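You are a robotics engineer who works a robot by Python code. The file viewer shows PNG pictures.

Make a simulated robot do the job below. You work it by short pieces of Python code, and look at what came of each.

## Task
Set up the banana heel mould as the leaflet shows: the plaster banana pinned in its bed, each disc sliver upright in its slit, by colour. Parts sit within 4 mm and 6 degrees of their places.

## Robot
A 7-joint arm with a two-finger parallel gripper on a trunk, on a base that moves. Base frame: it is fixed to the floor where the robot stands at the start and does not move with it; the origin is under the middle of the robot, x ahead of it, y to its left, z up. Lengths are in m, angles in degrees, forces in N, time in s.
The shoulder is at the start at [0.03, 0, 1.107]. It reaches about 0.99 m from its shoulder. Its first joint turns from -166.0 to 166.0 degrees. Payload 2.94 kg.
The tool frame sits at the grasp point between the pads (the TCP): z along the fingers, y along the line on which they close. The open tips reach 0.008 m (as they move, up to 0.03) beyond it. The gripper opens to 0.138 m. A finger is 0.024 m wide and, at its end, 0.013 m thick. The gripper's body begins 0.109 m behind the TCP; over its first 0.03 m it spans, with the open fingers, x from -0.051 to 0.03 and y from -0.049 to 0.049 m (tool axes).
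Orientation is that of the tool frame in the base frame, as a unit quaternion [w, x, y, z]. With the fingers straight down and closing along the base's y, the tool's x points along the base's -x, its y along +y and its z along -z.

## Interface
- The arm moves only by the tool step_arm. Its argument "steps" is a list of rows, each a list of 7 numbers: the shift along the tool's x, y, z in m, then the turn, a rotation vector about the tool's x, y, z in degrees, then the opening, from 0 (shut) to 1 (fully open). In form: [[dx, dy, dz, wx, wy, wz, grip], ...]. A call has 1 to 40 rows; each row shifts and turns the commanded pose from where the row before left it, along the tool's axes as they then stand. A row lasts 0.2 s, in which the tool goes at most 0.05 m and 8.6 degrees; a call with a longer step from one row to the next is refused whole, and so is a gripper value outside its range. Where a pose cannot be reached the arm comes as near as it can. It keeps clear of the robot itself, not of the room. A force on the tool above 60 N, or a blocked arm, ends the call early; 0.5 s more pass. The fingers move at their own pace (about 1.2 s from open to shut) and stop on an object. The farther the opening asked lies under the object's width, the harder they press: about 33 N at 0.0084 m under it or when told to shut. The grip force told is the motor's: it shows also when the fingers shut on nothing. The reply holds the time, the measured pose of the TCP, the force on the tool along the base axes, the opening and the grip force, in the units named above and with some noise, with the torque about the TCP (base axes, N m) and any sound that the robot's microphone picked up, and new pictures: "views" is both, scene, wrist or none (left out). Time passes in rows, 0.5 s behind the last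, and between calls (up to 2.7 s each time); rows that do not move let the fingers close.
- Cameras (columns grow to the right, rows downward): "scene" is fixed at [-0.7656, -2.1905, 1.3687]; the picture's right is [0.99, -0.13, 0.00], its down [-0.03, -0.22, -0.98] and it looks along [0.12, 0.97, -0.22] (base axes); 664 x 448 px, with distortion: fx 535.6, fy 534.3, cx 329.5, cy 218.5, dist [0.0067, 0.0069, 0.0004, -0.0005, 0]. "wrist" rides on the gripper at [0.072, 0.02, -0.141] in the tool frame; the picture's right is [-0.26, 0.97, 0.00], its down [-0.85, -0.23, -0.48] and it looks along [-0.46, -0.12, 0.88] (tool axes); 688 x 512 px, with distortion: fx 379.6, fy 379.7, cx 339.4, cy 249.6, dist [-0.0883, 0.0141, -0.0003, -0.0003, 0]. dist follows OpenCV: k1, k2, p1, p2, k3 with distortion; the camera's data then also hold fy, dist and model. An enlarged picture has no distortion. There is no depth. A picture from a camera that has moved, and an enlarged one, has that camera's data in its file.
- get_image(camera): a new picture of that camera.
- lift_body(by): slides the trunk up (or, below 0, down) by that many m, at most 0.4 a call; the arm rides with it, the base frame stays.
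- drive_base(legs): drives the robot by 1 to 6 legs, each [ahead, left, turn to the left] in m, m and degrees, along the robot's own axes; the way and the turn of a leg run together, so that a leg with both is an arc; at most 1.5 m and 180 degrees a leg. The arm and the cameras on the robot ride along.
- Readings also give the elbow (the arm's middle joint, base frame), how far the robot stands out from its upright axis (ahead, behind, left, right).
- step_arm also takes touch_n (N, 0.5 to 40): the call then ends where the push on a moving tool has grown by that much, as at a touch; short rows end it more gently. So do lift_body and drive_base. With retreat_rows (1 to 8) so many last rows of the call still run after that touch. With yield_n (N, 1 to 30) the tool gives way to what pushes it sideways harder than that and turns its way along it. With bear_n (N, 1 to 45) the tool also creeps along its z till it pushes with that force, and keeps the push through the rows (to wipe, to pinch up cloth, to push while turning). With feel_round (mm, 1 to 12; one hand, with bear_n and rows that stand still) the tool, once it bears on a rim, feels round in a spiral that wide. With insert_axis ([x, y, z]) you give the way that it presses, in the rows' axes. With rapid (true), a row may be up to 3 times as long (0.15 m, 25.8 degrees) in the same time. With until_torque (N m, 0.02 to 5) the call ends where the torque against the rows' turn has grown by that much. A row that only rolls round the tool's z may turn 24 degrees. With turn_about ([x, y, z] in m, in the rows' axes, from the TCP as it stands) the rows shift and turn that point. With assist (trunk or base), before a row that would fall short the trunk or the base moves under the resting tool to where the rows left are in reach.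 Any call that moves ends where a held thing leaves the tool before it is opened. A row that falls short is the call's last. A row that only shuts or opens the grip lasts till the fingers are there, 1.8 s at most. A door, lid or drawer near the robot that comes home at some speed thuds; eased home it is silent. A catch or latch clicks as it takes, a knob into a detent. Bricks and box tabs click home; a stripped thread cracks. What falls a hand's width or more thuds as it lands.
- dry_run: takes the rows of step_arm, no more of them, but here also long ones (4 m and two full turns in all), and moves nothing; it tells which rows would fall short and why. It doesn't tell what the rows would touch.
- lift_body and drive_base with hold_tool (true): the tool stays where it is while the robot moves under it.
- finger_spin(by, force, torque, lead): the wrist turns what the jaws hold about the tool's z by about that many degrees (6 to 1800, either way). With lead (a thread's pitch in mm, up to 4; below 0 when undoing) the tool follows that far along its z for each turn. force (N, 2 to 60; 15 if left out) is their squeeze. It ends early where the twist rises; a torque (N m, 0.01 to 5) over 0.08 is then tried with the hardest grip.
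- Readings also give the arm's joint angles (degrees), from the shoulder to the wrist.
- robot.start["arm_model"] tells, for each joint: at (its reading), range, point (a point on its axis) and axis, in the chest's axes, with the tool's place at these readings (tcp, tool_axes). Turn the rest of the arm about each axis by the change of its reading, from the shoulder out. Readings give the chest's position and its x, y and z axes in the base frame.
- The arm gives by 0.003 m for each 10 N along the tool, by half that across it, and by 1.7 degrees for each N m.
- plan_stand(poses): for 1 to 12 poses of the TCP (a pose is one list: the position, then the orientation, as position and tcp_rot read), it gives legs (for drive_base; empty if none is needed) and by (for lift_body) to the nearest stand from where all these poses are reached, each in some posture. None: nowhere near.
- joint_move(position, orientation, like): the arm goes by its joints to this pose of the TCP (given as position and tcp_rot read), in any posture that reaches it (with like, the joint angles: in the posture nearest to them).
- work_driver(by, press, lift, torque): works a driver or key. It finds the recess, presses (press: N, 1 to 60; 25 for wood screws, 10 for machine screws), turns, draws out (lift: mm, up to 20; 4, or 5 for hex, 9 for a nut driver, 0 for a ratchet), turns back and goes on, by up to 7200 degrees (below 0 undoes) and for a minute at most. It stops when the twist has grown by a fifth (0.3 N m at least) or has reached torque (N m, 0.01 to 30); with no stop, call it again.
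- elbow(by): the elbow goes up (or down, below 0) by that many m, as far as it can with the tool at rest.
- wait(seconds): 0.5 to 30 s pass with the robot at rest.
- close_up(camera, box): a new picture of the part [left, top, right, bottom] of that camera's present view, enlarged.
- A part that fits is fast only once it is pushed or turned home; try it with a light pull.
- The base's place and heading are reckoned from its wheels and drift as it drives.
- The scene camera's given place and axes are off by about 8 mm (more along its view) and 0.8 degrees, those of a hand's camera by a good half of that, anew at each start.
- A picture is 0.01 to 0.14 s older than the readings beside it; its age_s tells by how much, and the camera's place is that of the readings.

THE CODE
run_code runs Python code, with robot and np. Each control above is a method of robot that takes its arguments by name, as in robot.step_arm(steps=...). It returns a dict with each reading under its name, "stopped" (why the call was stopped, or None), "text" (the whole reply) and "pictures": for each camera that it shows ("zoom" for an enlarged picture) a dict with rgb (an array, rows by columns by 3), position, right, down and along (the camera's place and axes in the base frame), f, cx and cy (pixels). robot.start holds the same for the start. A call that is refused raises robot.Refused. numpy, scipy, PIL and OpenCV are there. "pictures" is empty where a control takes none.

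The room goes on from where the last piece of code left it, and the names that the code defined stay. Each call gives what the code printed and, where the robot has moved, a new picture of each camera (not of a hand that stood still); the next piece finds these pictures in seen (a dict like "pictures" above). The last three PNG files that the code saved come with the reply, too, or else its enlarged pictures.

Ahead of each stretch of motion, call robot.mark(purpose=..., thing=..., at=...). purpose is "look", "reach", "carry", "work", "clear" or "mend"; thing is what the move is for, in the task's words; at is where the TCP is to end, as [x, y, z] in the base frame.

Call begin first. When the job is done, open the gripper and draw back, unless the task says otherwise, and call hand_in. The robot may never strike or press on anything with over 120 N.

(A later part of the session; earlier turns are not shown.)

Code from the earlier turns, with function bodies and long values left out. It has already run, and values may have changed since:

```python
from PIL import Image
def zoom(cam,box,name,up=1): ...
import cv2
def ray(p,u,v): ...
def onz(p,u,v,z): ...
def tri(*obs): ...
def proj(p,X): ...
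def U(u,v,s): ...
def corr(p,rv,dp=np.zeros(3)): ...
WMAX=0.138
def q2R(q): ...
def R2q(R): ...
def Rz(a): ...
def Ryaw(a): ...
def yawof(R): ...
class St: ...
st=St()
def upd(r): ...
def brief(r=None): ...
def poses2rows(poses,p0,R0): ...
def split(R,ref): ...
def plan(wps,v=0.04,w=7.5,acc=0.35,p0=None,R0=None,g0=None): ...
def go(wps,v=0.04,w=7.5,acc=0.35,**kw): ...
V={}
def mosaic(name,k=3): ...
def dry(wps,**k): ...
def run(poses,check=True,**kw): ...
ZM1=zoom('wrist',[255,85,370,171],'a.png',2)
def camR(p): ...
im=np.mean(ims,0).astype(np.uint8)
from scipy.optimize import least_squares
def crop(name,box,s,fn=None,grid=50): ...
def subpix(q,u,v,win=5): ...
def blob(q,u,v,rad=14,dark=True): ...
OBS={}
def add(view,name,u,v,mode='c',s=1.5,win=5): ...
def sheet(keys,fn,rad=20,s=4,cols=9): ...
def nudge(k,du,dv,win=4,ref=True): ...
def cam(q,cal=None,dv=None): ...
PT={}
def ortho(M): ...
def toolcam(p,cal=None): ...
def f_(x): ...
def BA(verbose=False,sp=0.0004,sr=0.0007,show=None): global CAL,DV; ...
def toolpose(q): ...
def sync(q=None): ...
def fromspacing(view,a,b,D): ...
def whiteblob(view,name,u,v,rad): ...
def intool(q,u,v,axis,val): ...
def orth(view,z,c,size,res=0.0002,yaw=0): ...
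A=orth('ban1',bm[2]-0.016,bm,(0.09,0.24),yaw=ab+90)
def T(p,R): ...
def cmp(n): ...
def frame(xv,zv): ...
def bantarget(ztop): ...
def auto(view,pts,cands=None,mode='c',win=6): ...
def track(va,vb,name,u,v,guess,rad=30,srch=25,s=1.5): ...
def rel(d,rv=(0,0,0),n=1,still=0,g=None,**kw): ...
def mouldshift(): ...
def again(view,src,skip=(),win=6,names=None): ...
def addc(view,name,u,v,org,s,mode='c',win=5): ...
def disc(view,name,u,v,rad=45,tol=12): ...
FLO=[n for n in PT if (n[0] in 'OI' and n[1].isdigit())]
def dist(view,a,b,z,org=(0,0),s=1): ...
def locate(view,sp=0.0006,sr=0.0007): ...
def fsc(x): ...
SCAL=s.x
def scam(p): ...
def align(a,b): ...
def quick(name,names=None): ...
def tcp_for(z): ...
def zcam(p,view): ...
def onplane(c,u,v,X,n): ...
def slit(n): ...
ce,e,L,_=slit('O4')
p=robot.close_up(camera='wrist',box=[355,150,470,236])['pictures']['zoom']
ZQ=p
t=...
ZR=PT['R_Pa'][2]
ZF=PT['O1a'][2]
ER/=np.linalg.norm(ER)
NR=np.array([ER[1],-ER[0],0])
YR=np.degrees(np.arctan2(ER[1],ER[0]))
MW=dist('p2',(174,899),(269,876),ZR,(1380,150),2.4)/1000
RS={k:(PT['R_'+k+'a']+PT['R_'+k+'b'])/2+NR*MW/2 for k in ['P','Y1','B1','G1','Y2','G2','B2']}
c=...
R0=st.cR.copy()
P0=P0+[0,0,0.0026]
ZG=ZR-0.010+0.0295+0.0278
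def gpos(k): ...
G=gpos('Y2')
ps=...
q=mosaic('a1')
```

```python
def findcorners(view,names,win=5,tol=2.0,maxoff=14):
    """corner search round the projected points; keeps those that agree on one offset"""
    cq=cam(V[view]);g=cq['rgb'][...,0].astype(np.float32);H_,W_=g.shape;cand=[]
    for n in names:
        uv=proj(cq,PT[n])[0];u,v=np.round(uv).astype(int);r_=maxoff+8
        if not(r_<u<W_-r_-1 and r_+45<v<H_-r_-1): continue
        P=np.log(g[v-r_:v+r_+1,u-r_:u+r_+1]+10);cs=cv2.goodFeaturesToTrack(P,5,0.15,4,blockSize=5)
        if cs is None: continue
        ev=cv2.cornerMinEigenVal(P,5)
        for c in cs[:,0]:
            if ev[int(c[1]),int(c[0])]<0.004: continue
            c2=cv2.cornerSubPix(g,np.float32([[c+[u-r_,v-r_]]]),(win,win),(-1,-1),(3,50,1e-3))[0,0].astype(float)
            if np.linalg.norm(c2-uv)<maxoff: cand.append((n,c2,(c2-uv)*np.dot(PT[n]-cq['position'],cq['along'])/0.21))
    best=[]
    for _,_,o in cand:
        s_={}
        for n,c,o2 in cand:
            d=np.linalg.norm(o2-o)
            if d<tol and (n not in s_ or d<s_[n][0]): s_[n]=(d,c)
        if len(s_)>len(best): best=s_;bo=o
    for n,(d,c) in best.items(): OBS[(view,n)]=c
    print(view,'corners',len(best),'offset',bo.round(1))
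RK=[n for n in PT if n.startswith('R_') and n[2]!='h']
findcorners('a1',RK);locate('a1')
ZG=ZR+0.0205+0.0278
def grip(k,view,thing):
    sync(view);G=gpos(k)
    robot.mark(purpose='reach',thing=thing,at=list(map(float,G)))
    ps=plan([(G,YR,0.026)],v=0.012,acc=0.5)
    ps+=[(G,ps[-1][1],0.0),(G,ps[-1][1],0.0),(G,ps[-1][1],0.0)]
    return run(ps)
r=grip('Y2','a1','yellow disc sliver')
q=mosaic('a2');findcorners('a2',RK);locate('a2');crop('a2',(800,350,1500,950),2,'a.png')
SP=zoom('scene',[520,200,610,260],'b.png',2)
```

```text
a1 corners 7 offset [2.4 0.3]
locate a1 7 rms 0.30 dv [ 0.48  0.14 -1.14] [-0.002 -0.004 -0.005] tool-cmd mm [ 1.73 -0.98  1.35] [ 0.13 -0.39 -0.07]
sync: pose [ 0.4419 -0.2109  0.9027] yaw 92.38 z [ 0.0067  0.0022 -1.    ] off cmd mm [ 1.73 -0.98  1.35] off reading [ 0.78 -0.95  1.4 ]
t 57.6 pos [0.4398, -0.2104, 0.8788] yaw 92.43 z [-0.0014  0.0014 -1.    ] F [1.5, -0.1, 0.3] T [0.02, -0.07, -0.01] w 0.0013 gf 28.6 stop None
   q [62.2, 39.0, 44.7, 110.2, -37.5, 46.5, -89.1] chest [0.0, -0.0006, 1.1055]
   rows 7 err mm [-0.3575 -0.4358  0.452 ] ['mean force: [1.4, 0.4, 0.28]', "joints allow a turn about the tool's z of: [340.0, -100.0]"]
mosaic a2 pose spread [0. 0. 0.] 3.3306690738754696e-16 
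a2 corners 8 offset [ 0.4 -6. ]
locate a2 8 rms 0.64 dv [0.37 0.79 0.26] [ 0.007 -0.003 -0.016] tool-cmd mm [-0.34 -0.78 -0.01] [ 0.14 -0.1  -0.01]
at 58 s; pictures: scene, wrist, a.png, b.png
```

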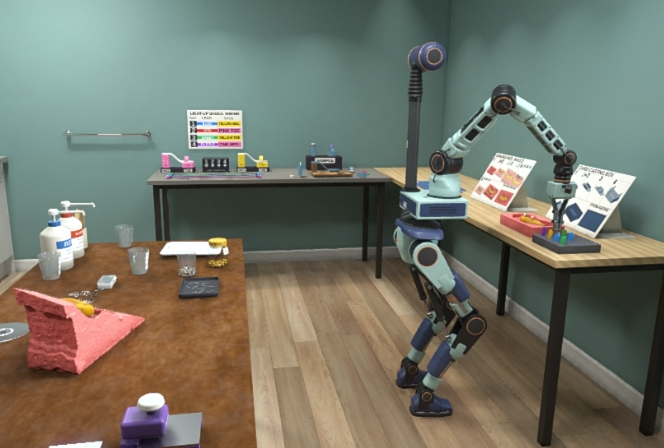

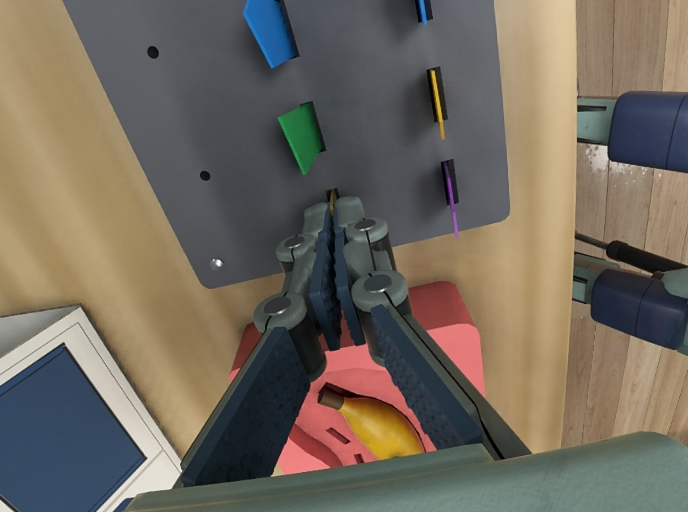

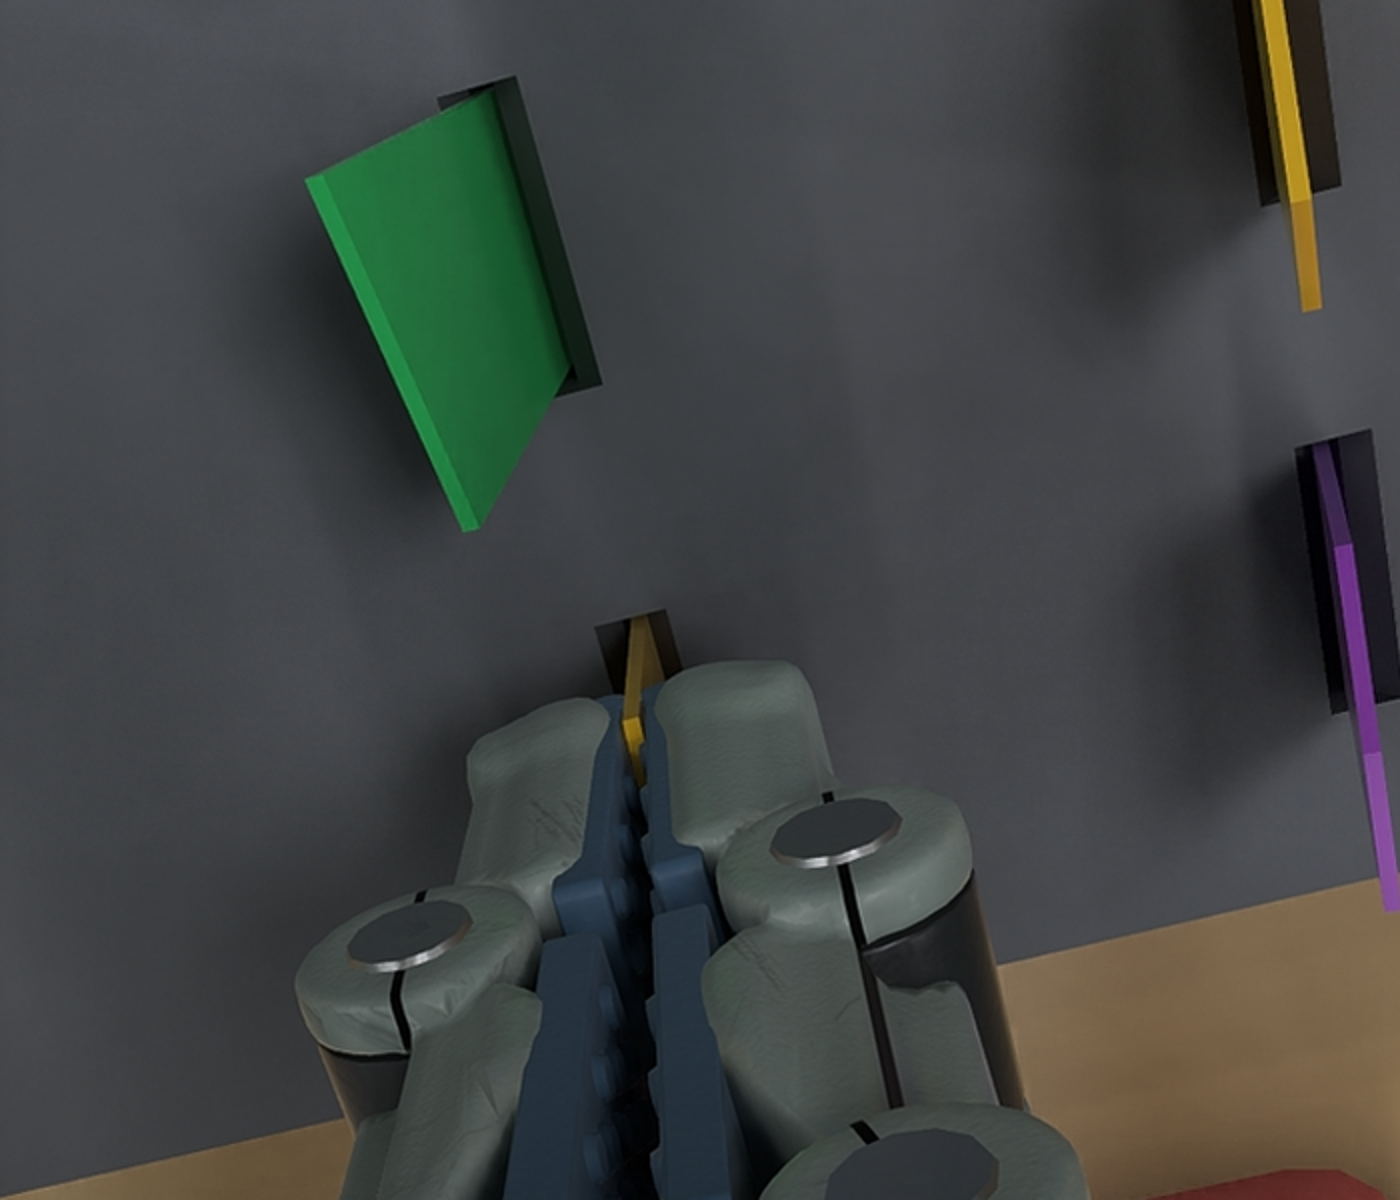

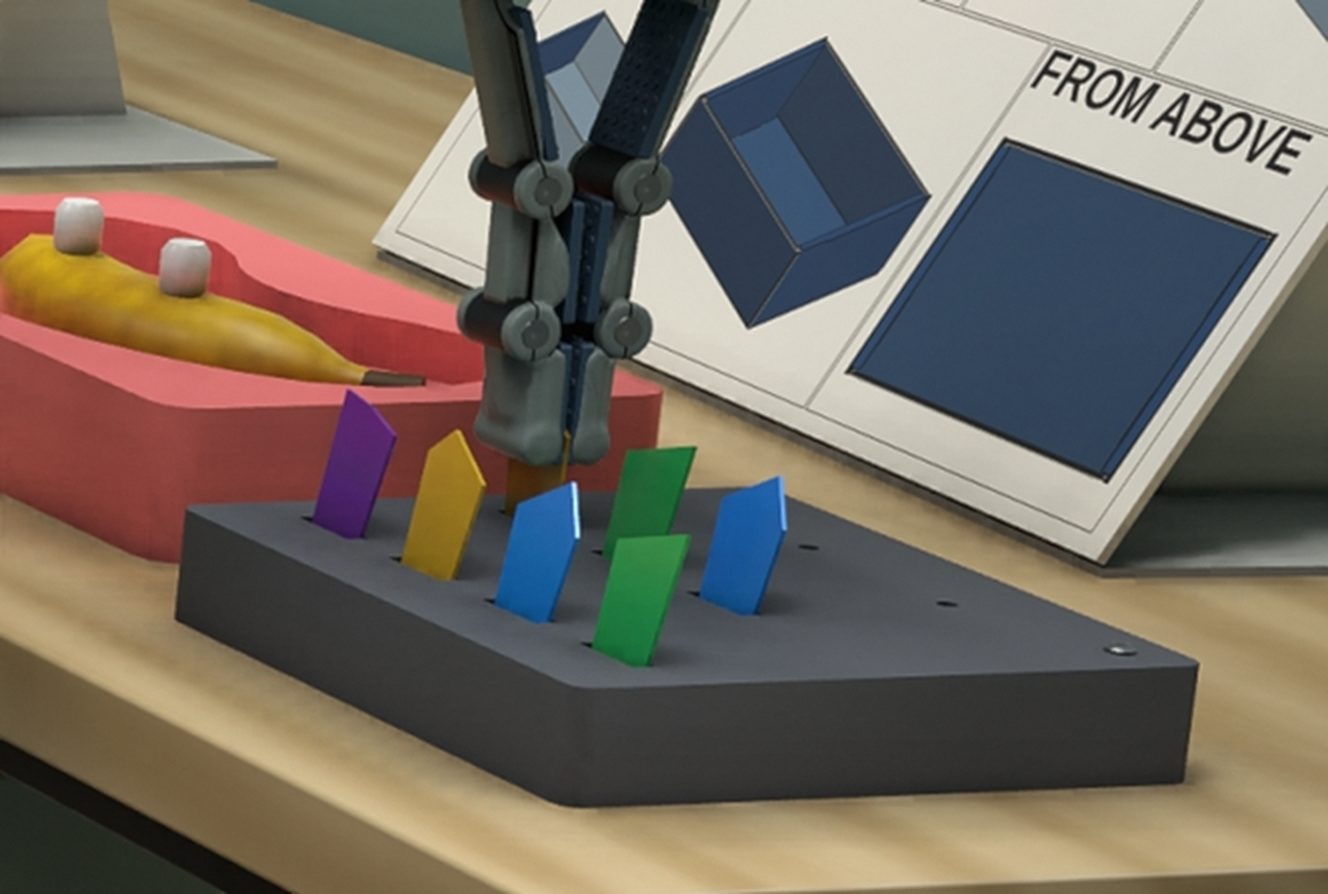

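```python
def carry(sl,thing,hover=0.008,zc=0.935):
    ce,e,L,_=slit(sl);y=np.degrees(np.arctan2(e[1],e[0]));P0=st.cp.copy()
    Hh=np.array([ce[0],ce[1],ZF+0.058+hover])
    robot.mark(purpose='carry',thing=thing,at=[float(ce[0]),float(ce[1]),float(ZF+0.048)])
    mid=(P0+Hh)/2;mid[2]=zc+0.012
    a=P0.copy();a[2]=P0[2]+0.02
    a2=P0+(Hh-P0)*0.03;a2[2]=zc-0.003
    b=Hh.copy();b[2]=zc-0.003
    ps=plan([(a,YR,None),(a2,YR,None),(mid,(YR+y)/2,None),(b,y,None),(Hh,y,None)],acc=0.2)
    return run(ps+[ps[-1]])
r=carry('I3','yellow disc sliver',hover=0.016,zc=0.925)
q=mosaic('a3');findcorners('a3',FLO);locate('a3')
ZW=zoom('wrist',[275,135,390,221],'a.png',2)
SP=zoom('scene',[490,190,580,250],'b.png',2)
```

```text
t 60.3 pos [0.4798, -0.0215, 0.899] yaw 117.33 z [-0.0045  0.0004 -1.    ] F [-0.1, 0.3, 0.0] T [0.01, -0.03, 0.0] w 0.0013 gf 28.0 stop None
   q [44.1, 38.7, 53.0, 111.7, -40.2, 50.5, -86.9] chest [-0.0001, -0.0005, 1.1058]
   rows 12 err mm [-1.3845  1.6662 -3.1215] ["joints allow a turn about the tool's z of: [340.0, -100.0]"]
mosaic a3 pose spread [0. 0. 0.] 2.220446049250313e-16 
a3 corners 12 offset [0.2 8. ]
locate a3 12 rms 0.80 dv [ 0.62 -1.53  0.11] [-0.001  0.002 -0.006] tool-cmd mm [-1.86  1.37 -1.73] [ 0.08  0.08 -0.04]
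at 60 s; pictures: scene, wrist, a.png, b.png
```

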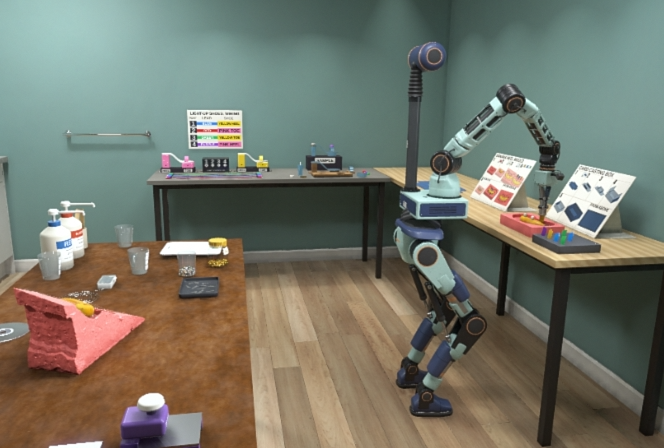

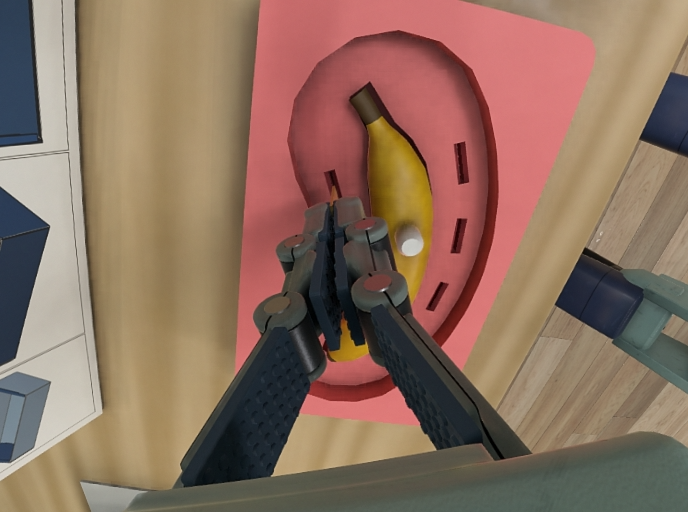

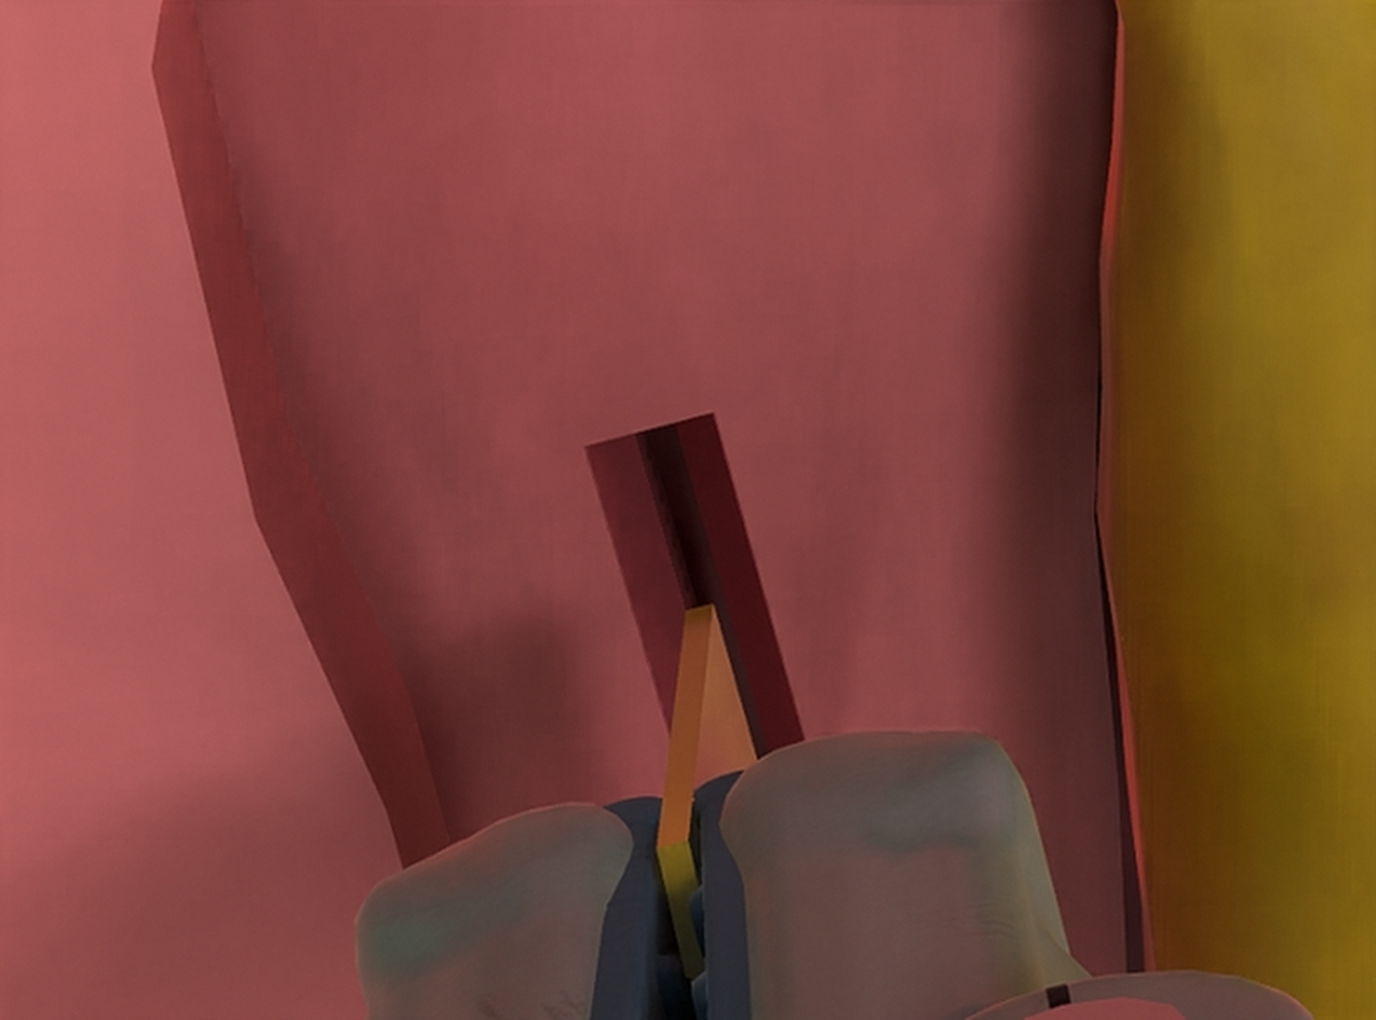

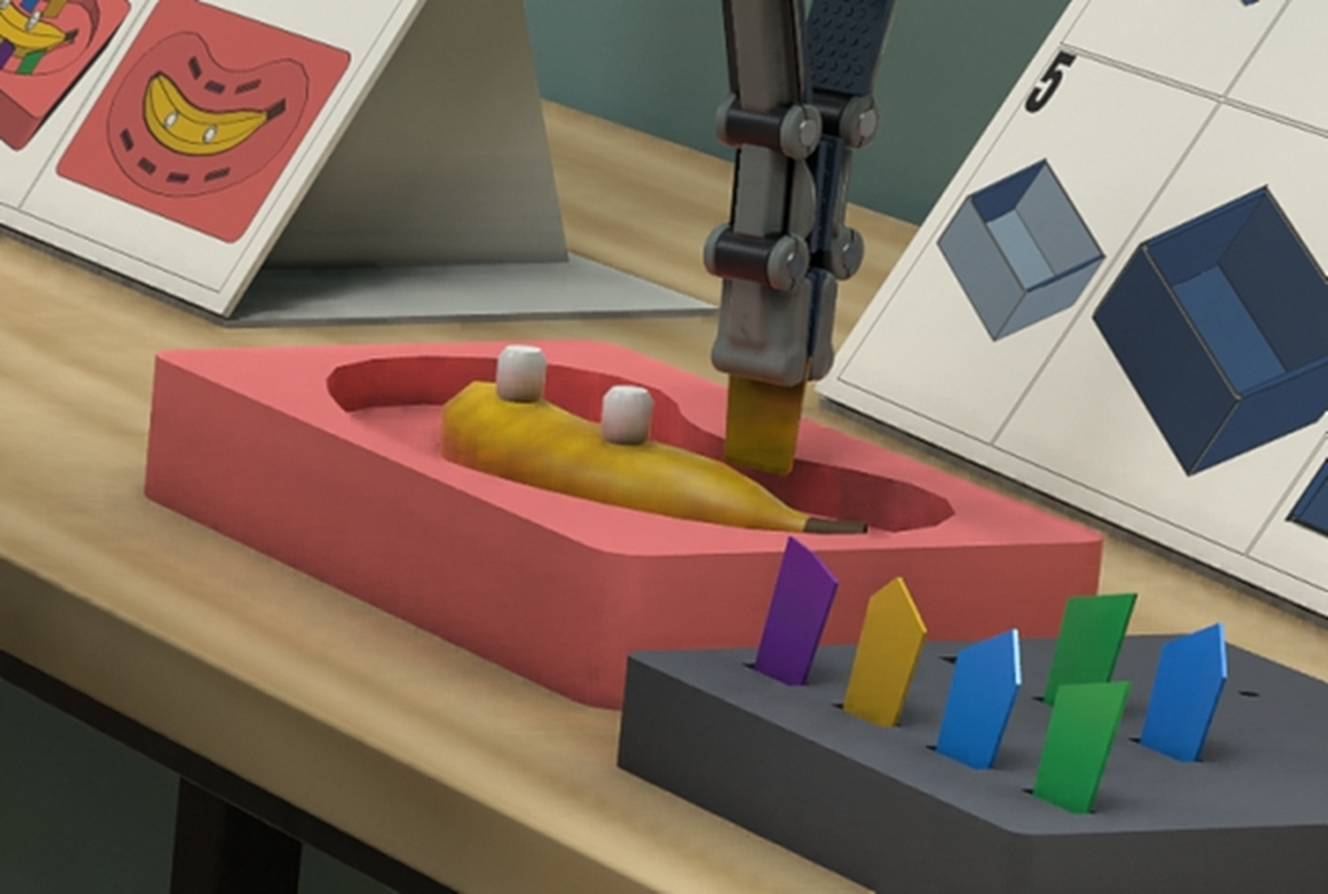

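```python
s=least_squares(fsc,SCAL,x_scale=1e-3);SCAL=s.x
c=zcam(ZW,'a3');p,R=toolpose('a3')
X,e_=tri((c,*U(700,607,2)),(scam(SP),*U(791,474,2)));print('near foot corner',X,e_,R.T@(X-p))
Xf=onplane(scam(SP),*U(724,464,2),X,R[:,1]);print('far',R.T@(Xf-p))
for z in (0.056,0.058): print(z,intool(ZW,*U(700,607,2),2,z),intool(ZW,*U(713,604,2),2,z),intool(ZW,*U(757,757,2),2,z))
p2,R2=toolpose('a2');print('slot centre in tool at grasp',R2.T@(RS['Y2']-p2))
print('shoulder',intool(ZW,*U(674,844,2),2,(R2.T@(RS['Y2']-p2))[2]-0.0271))
ce,e,L,_=slit('I3');print('slit near end (zoom)',(onz(c,*U(585,447,2),ZF)+onz(c,*U(714,412,2),ZF))/2-(ce-e*L/2),'slit in tool',R.T@(ce-p))
```

```text
near foot corner [ 0.4835 -0.0311  0.8436] [0.0002 0.0002] [0.0102 0.0005 0.0568]
far [-0.012   0.0005  0.0582]
0.056 [0.0103 0.0007 0.056 ] [0.0103 0.0013 0.056 ] [0.0027 0.0013 0.056 ]
0.058 [0.0096 0.0005 0.058 ] [0.0096 0.0011 0.058 ] [0.0019 0.0011 0.058 ]
slot centre in tool at grasp [-0.0006 -0.0003  0.0483]
shoulder [0.0127 0.0007 0.0212]
slit near end (zoom) [-0.0002  0.      0.    ] slit in tool [ 0.0022 -0.0011  0.0723]
at 60 s; pictures: none, as the robot has not moved
```

```python
FOOT=np.array([-0.0007,0.0006,0.0563])
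def footerr(view,sl):
    ce,e,L,_=slit(sl);p,R=toolpose(view);n=np.array([e[1],-e[0],0]);d=p+R@FOOT-ce
    print('foot vs slit: along %.2f across %.2f height %.2f mm; yaw %.2f; lean along %.2f across %.2f'%(d@e*1000,d@n*1000,d[2]*1000,yawof(R)-np.degrees(np.arctan2(e[1],e[0])),np.degrees(-R[:,2]@e),np.degrees(-R[:,2]@n)))
    return np.array([d@e,d@n,d[2]])
def tcp_slit(sl,h,R):
    ce=slit(sl)[0];return ce+[0,0,h]-R@FOOT
def look(name,pts=None):
    mosaic(name);findcorners(name,pts or FLO);locate(name)
footerr('a3','I3');sync('a3');R=st.cR
r=run([(tcp_slit('I3',h,R),R,0) for h in (0.011,0.006,0.003,0.003)])
look('a4');footerr('a4','I3');ZW=zoom('wrist',[275,135,390,221],'a.png',1)
```

```text
foot vs slit: along 2.88 across -1.66 height 16.00 mm; yaw -0.04; lean along -0.11 across 0.03
sync: pose [ 0.4793 -0.0218  0.9004] yaw 117.33 z [-0.0014  0.0014 -1.    ] off cmd mm [-1.86  1.37 -1.73] off reading [-0.48 -0.3   1.39]
t 61.3 pos [0.4821, -0.0256, 0.8864] yaw 117.33 z [-0.0055 -0.0013 -1.    ] F [0.4, 0.2, -0.1] T [0.02, 0.03, 0.01] w 0.0013 gf 28.6 stop None
   q [43.1, 40.2, 51.5, 111.3, -41.6, 49.5, -86.4] chest [0.0, -0.0006, 1.1058]
   rows 4 err mm [-0.0158 -2.0101 -0.9898] ["joints allow a turn about the tool's z of: [340.0, -100.0]"]
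mosaic a4 pose spread [0. 0. 0.] 3.3306690738754696e-16 
a4 corners 14 offset [1.5 5.1]
locate a4 14 rms 0.63 dv [ 0.4  -0.73 -0.22] [-0.019 -0.012  0.001] tool-cmd mm [ 0.79 -0.86  0.43] [ 0.02  0.13 -0.03]
foot vs slit: along -1.05 across 0.20 height 3.43 mm; yaw -0.07; lean along -0.18 across 0.14
at 61 s; pictures: scene, wrist, a.png
```

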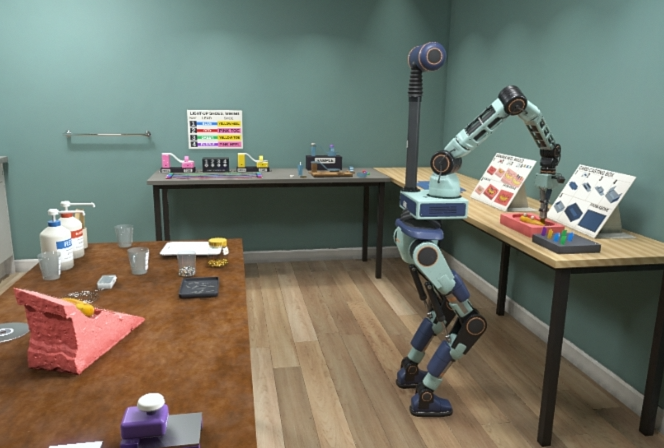

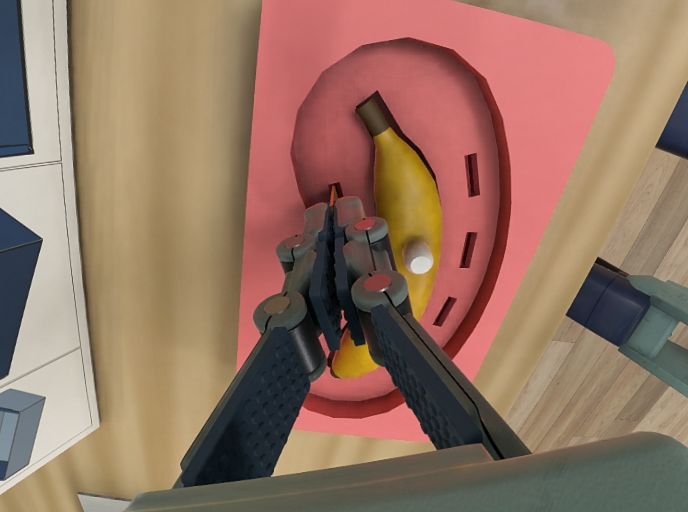

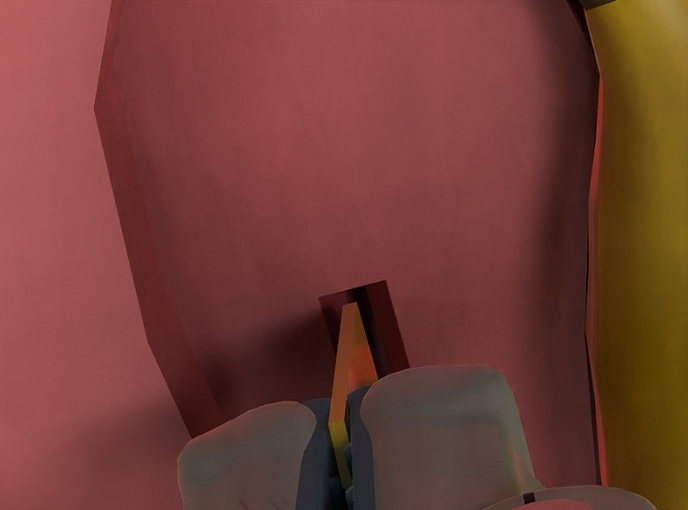

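```python
ce,e,L,_=slit('I3');P0=st.cp+e*0.0004
robot.mark(purpose='work',thing='yellow disc sliver',at=list(map(float,P0-[0,0,0.0134])))
r=run([(P0-[0,0,z],st.cR,0) for z in (0.002,0.004,0.006,0.008,0.010,0.012,0.014,0.016)],touch_n=2.5)
look('a5');footerr('a5','I3');ZW=zoom('wrist',[275,135,390,221],'a.png',1)
SP=zoom('scene',[490,190,580,250],'b.png',1.5)
```

```text
t 63.3 pos [0.4829, -0.0249, 0.8759] yaw 117.33 z [-0.0045  0.0004 -1.    ] F [0.6, -0.4, 1.0] T [0.01, 0.0, 0.0] w 0.0013 gf 28.4 stop stopped in row 8: the force on the tool changed by as much as was asked; the commanded pose now lies on the row's line, as far along as the tool got
   q [42.1, 41.2, 50.2, 111.7, -42.8, 48.1, -85.5] chest [-0.0001, -0.0006, 1.1057]
   rows 8 err mm [ 0.9681 -1.6653  4.5102] ["joints allow a turn about the tool's z of: [340.0, -100.0]", "stopped in row 8: the force on the tool changed by as much as was asked; the commanded pose now lies on the row's line, as far along as the tool got"]
mosaic a5 pose spread [0. 0. 0.] 2.220446049250313e-16 
a5 corners 14 offset [-5.  -3.3]
locate a5 14 rms 0.67 dv [-0.86  0.23  0.56] [-0.003  0.004  0.006] tool-cmd mm [-0.59  1.01  0.09] [ 0.08 -0.08  0.01]
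foot vs slit: along -0.29 across -0.03 height -8.39 mm; yaw -0.04; lean along -0.17 across 0.11
at 63 s; pictures: scene, wrist, a.png, b.png
```

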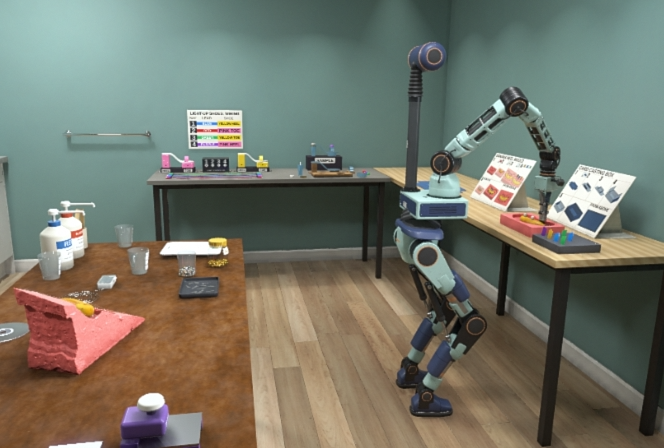

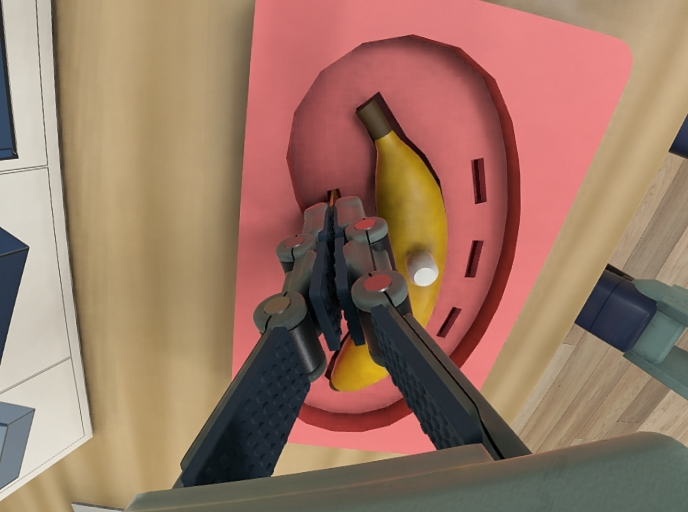

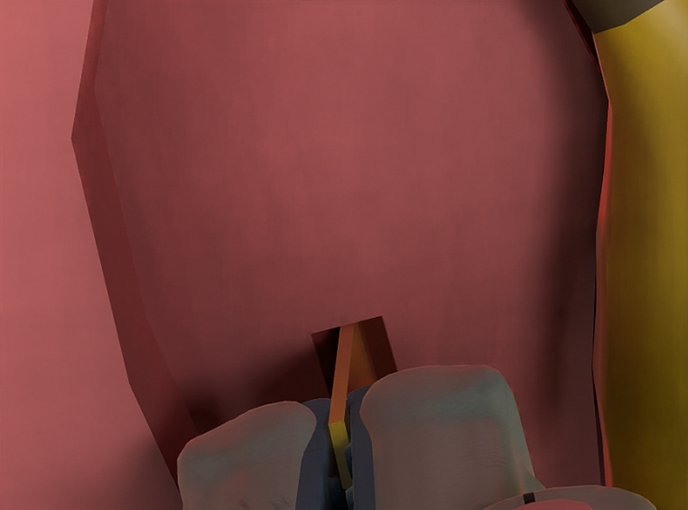

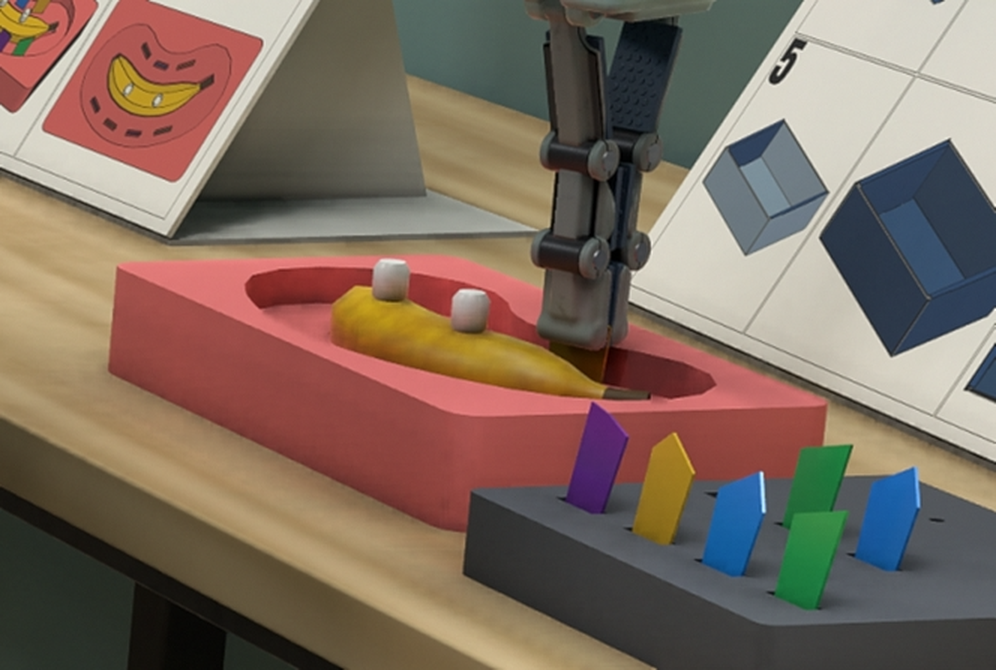

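```python
r=rel([0,0,-0.007],n=4,touch_n=14)
look('a6');footerr('a6','I3');ZW=zoom('wrist',[275,135,390,221],'a.png',1)
```

```text
t 64.9 pos [0.4825, -0.0247, 0.8763] yaw 117.33 z [-0.0055 -0.0013 -1.    ] F [-0.9, 0.4, 2.3] T [-0.02, 0.01, -0.03] w 0.0013 gf 28.4 stop stopped in row 4: the force on the tool changed by as much as was asked; the commanded pose now lies on the row's line, as far along as the tool got
   q [42.0, 41.2, 50.1, 111.5, -42.7, 48.2, -85.6] chest [-0.0003, -0.0006, 1.1057]
   rows 4 err mm [-0.4  0.2  7.4] ["joints allow a turn about the tool's z of: [340.0, -100.0]", "stopped in row 4: the force on the tool changed by as much as was asked; the commanded pose now lies on the row's line, as far along as the tool got"]
mosaic a6 pose spread [0. 0. 0.] 2.220446049250313e-16 
a6 corners 14 offset [-4.3 -3.3]
locate a6 14 rms 0.70 dv [-0.82  0.29  0.51] [-0.01  0.   -0.  ] tool-cmd mm [ 0.34  0.86 -0.36] [ 0.17 -0.13 -0.01]
foot vs slit: along -0.50 across 0.44 height -8.45 mm; yaw -0.06; lean along -0.17 across 0.12
at 65 s; pictures: scene, wrist, a.png
```

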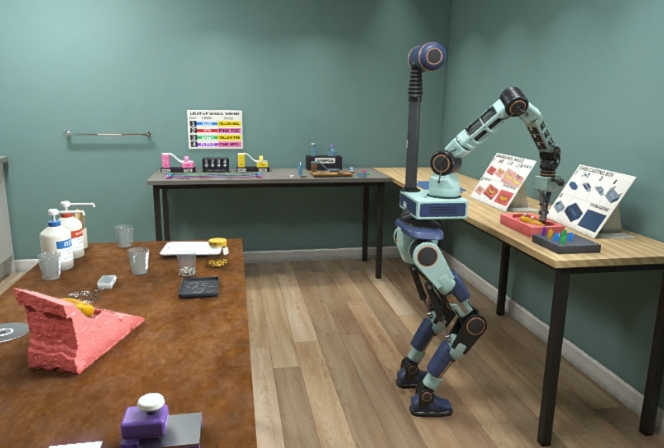

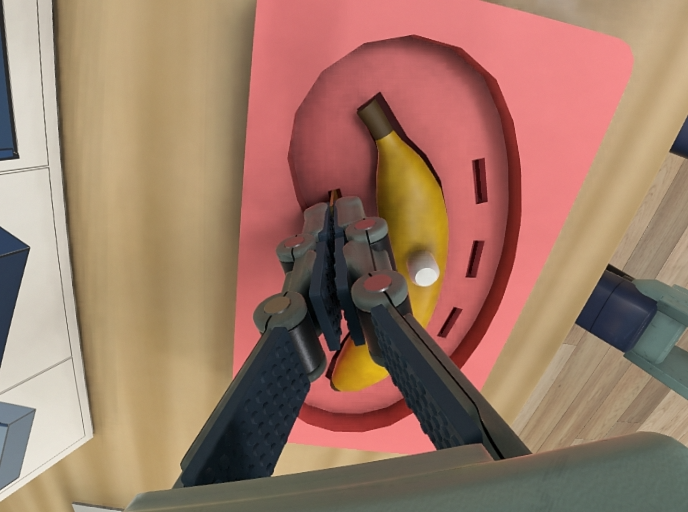

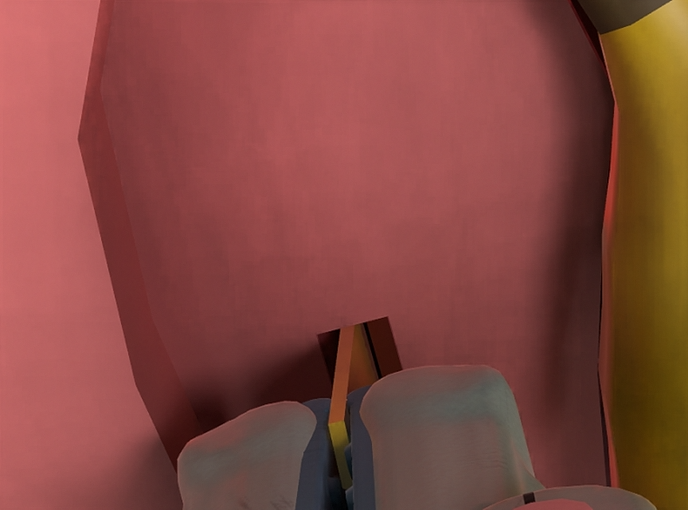

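```python
ce,e,L,_=slit('O3');c=zcam(ZQ,'q4')
print(onplane(c,*U(722,692,2),ce+e*L/2,e)-ce,onplane(c,*U(742,745,2),ce+e*L/2,e)-ce)
r=rel([0,0,0.002],n=2,still=3)
look('a7');footerr('a7','I3');ZW=zoom('wrist',[275,135,390,221],'a.png',1)
```

```text
[-0.0023  0.012  -0.0102] [-0.0022  0.012  -0.0038]
t 65.9 pos [0.4818, -0.024, 0.8761] yaw 117.33 z [-0.0055 -0.0013 -1.    ] F [1.1, 1.0, -0.2] T [-0.03, 0.02, 0.0] w 0.0013 gf 28.6 stop None
   q [42.1, 41.1, 50.2, 111.5, -42.6, 48.2, -85.7] chest [-0.0001, -0.0006, 1.1058]
   rows 5 err mm [-0.7  0.7 -2.2] ['mean force: [-0.03, 0.01, -0.17]', "joints allow a turn about the tool's z of: [340.0, -100.0]"]
mosaic a7 pose spread [0. 0. 0.] 3.3306690738754696e-16 
a7 corners 14 offset [ 0.7 -1.1]
locate a7 14 rms 0.63 dv [0.06 0.33 0.03] [ 0.004 -0.002  0.009] tool-cmd mm [ 0.34  0.88 -0.97] [ 0.08 -0.18 -0.01]
foot vs slit: along -0.57 across 0.45 height -7.06 mm; yaw -0.06; lean along -0.07 across 0.12
at 66 s; pictures: scene, wrist, a.png
```

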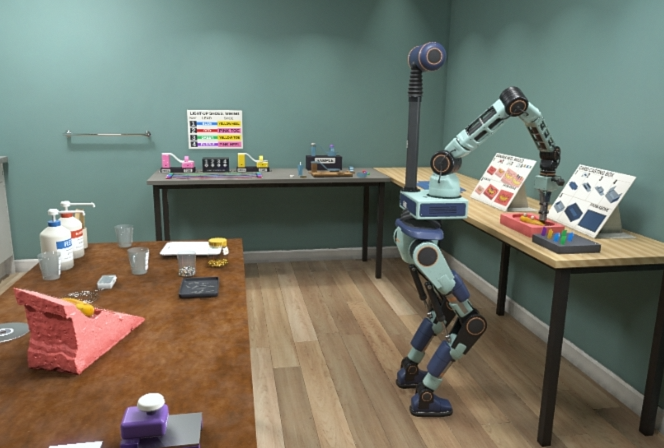

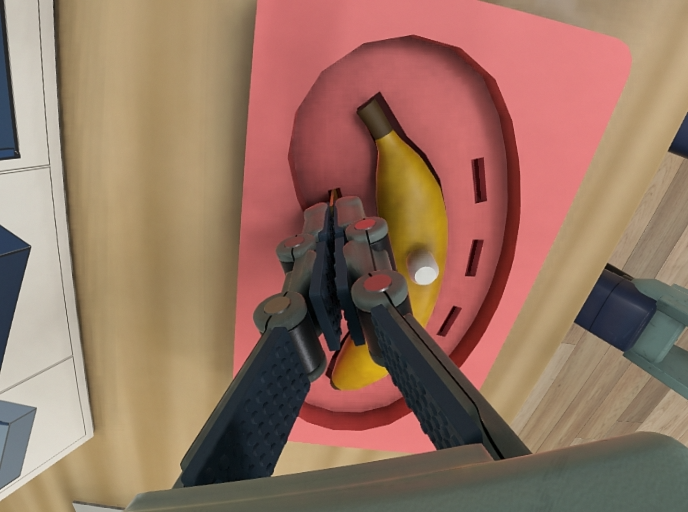

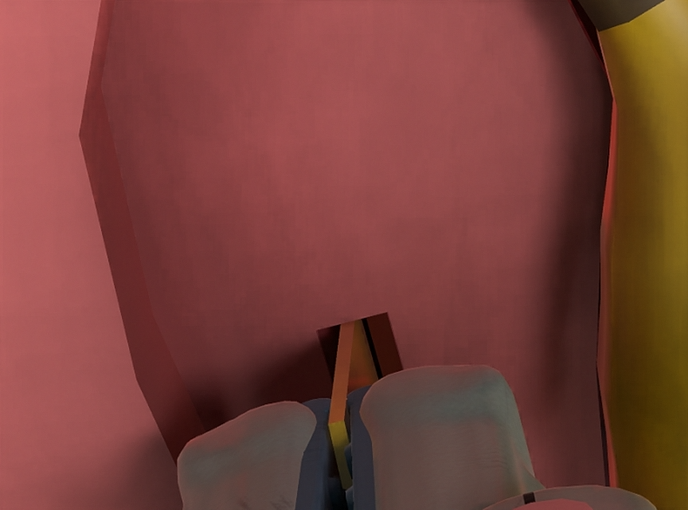

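```python
import glob,os
fs=sorted(glob.glob('*_zoom.png'),key=lambda f:int(f.split('_')[0]))
sc=[f for f in fs[-140:] if Image.open(f).size[0]==664];print(sc, Image.open(sc[0]).info)
im=Image.open(sc[-2]).convert('RGB');A=np.array(im)
t=Image.fromarray((255*(A/255.)**0.7).astype(np.uint8)).crop((330,100,450,250)).resize((960,1200),Image.BICUBIC);t.save('a.png')
```

```text
Traceback (most recent call last):
  File "code51", line 4, in <module>
    sc=[f for f in fs[-140:] if Image.open(f).size[0]==664];print(sc, Image.open(sc[0]).info)
                                                                                 ~~^^^
IndexError: list index out of range
at 66 s; pictures: none, as the robot has not moved
```

```python
print(os.getcwd(),len(fs),fs[-5:]);L_=sorted(os.listdir('.'));print(len(L_),L_[:10],L_[-30:])
```

```text
/workdir/runs/start0 0 []
10 ['.link', '.mark', '.new', '.shown', 'a.png', 'b.png', 'c.png', 'now.json', 'pics', 'printed.txt'] ['.link', '.mark', '.new', '.shown', 'a.png', 'b.png', 'c.png', 'now.json', 'pics', 'printed.txt']
at 66 s; pictures: none, as the robot has not moved
```

```python
fs=sorted(glob.glob('pics/*_zoom.png'),key=lambda f:int(os.path.basename(f).split('_')[0]))
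sc=[f for f in fs[-140:] if Image.open(f).size[0]==664];print(sc)
im=Image.open(sc[-2]).convert('RGB');A=np.array(im)
t=Image.fromarray((255*(A/255.)**0.7).astype(np.uint8)).crop((330,100,450,250)).resize((960,1200),Image.BICUBIC);t.save('a.png')
```

```text
['pics/452_zoom.png', 'pics/498_zoom.png', 'pics/519_zoom.png', 'pics/541_zoom.png', 'pics/584_zoom.png']
at 66 s; pictures: a.png
```

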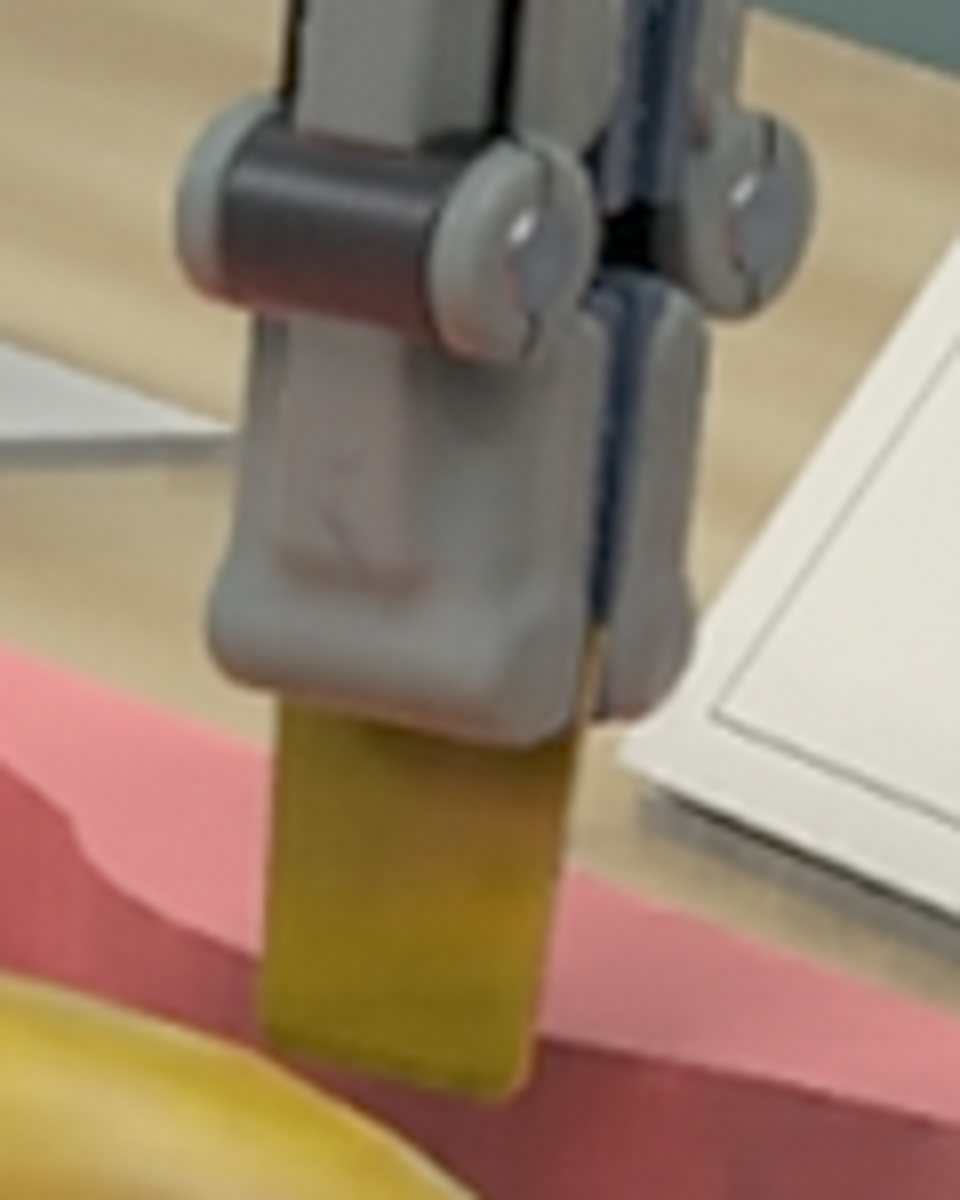

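```python
FOOT=np.array([-0.0007,0.0006,0.058])
ce,e,L,_=slit('I3');n=np.array([e[1],-e[0],0]);P0=st.cp+e*0.0003-n*0.0002
robot.mark(purpose='work',thing='yellow disc sliver',at=list(map(float,P0-[0,0,0.002])))
r=run([(P0+[0,0,z],st.cR,0) for z in (0.004,0.009,0.013,0.013,0.009,0.005,0.002,-0.001,-0.004,-0.0065)])
look('a8');footerr('a8','I3')
r=run([(P0+[0,0,-0.0027],st.cR,0),(P0+[0,0,-0.0022],st.cR,0),(P0+[0,0,-0.0022],st.cR,0.016/WMAX),(P0+[0,0,-0.0022],st.cR,0.016/WMAX)])
look('a9');footerr('a9','I3');ZW=zoom('wrist',[275,165,390,251],'a.png',2)
SP=zoom('scene',[490,190,580,250],'b.png',1.5)
```

```text
t 68.1 pos [0.4828, -0.0239, 0.8748] yaw 117.33 z [-0.0055 -0.0013 -1.    ] F [-2.3, -0.1, 12.8] T [0.02, 0.14, -0.01] w 0.0013 gf 28.5 stop None
   q [41.7, 41.3, 49.8, 111.4, -42.6, 48.1, -85.7] chest [-0.0019, 0.0005, 1.1077]
   rows 10 err mm [0.6155 0.6255 3.    ] ["joints allow a turn about the tool's z of: [340.0, -100.0]"]
mosaic a8 pose spread [0. 0. 0.] 2.220446049250313e-16 
a8 corners 14 offset [ 0.9 -0.3]
locate a8 14 rms 0.73 dv [-0.17  0.48 -0.32] [-0.017 -0.009 -0.003] tool-cmd mm [0.21 0.76 4.09] [ 0.16 -0.18  0.  ]
foot vs slit: along -0.25 across 0.12 height -10.20 mm; yaw -0.04; lean along -0.14 across 0.08
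t 69.2 pos [0.4823, -0.0227, 0.8752] yaw 117.23 z [-0.0055 -0.0013 -1.    ] F [0.3, -0.8, 0.9] T [-0.01, 0.0, -0.01] w 0.0161 gf 0.0 stop None
   q [41.6, 41.1, 49.7, 111.6, -42.6, 48.0, -85.5] chest [-0.0005, 0.0004, 1.1059]
   rows 4 err mm [ 0.1155  1.8255 -0.9   ] ['mean force: [-0.93, -0.58, 0.78]', "joints allow a turn about the tool's z of: [340.0, -100.0]"]
mosaic a9 pose spread [0. 0. 0.] 3.3306690738754696e-16 
a9 corners 20 offset [-4.8 -4.9]
locate a9 20 rms 0.69 dv [-0.99  0.34  0.98] [-0.008  0.025 -0.036] tool-cmd mm [ 0.26  1.73 -0.66] [ 0.04 -0.18 -0.05]
foot vs slit: along 0.49 across 0.56 height -10.65 mm; yaw -0.09; lean along -0.03 across 0.14
at 69 s; pictures: scene, wrist, a.png, b.png
```

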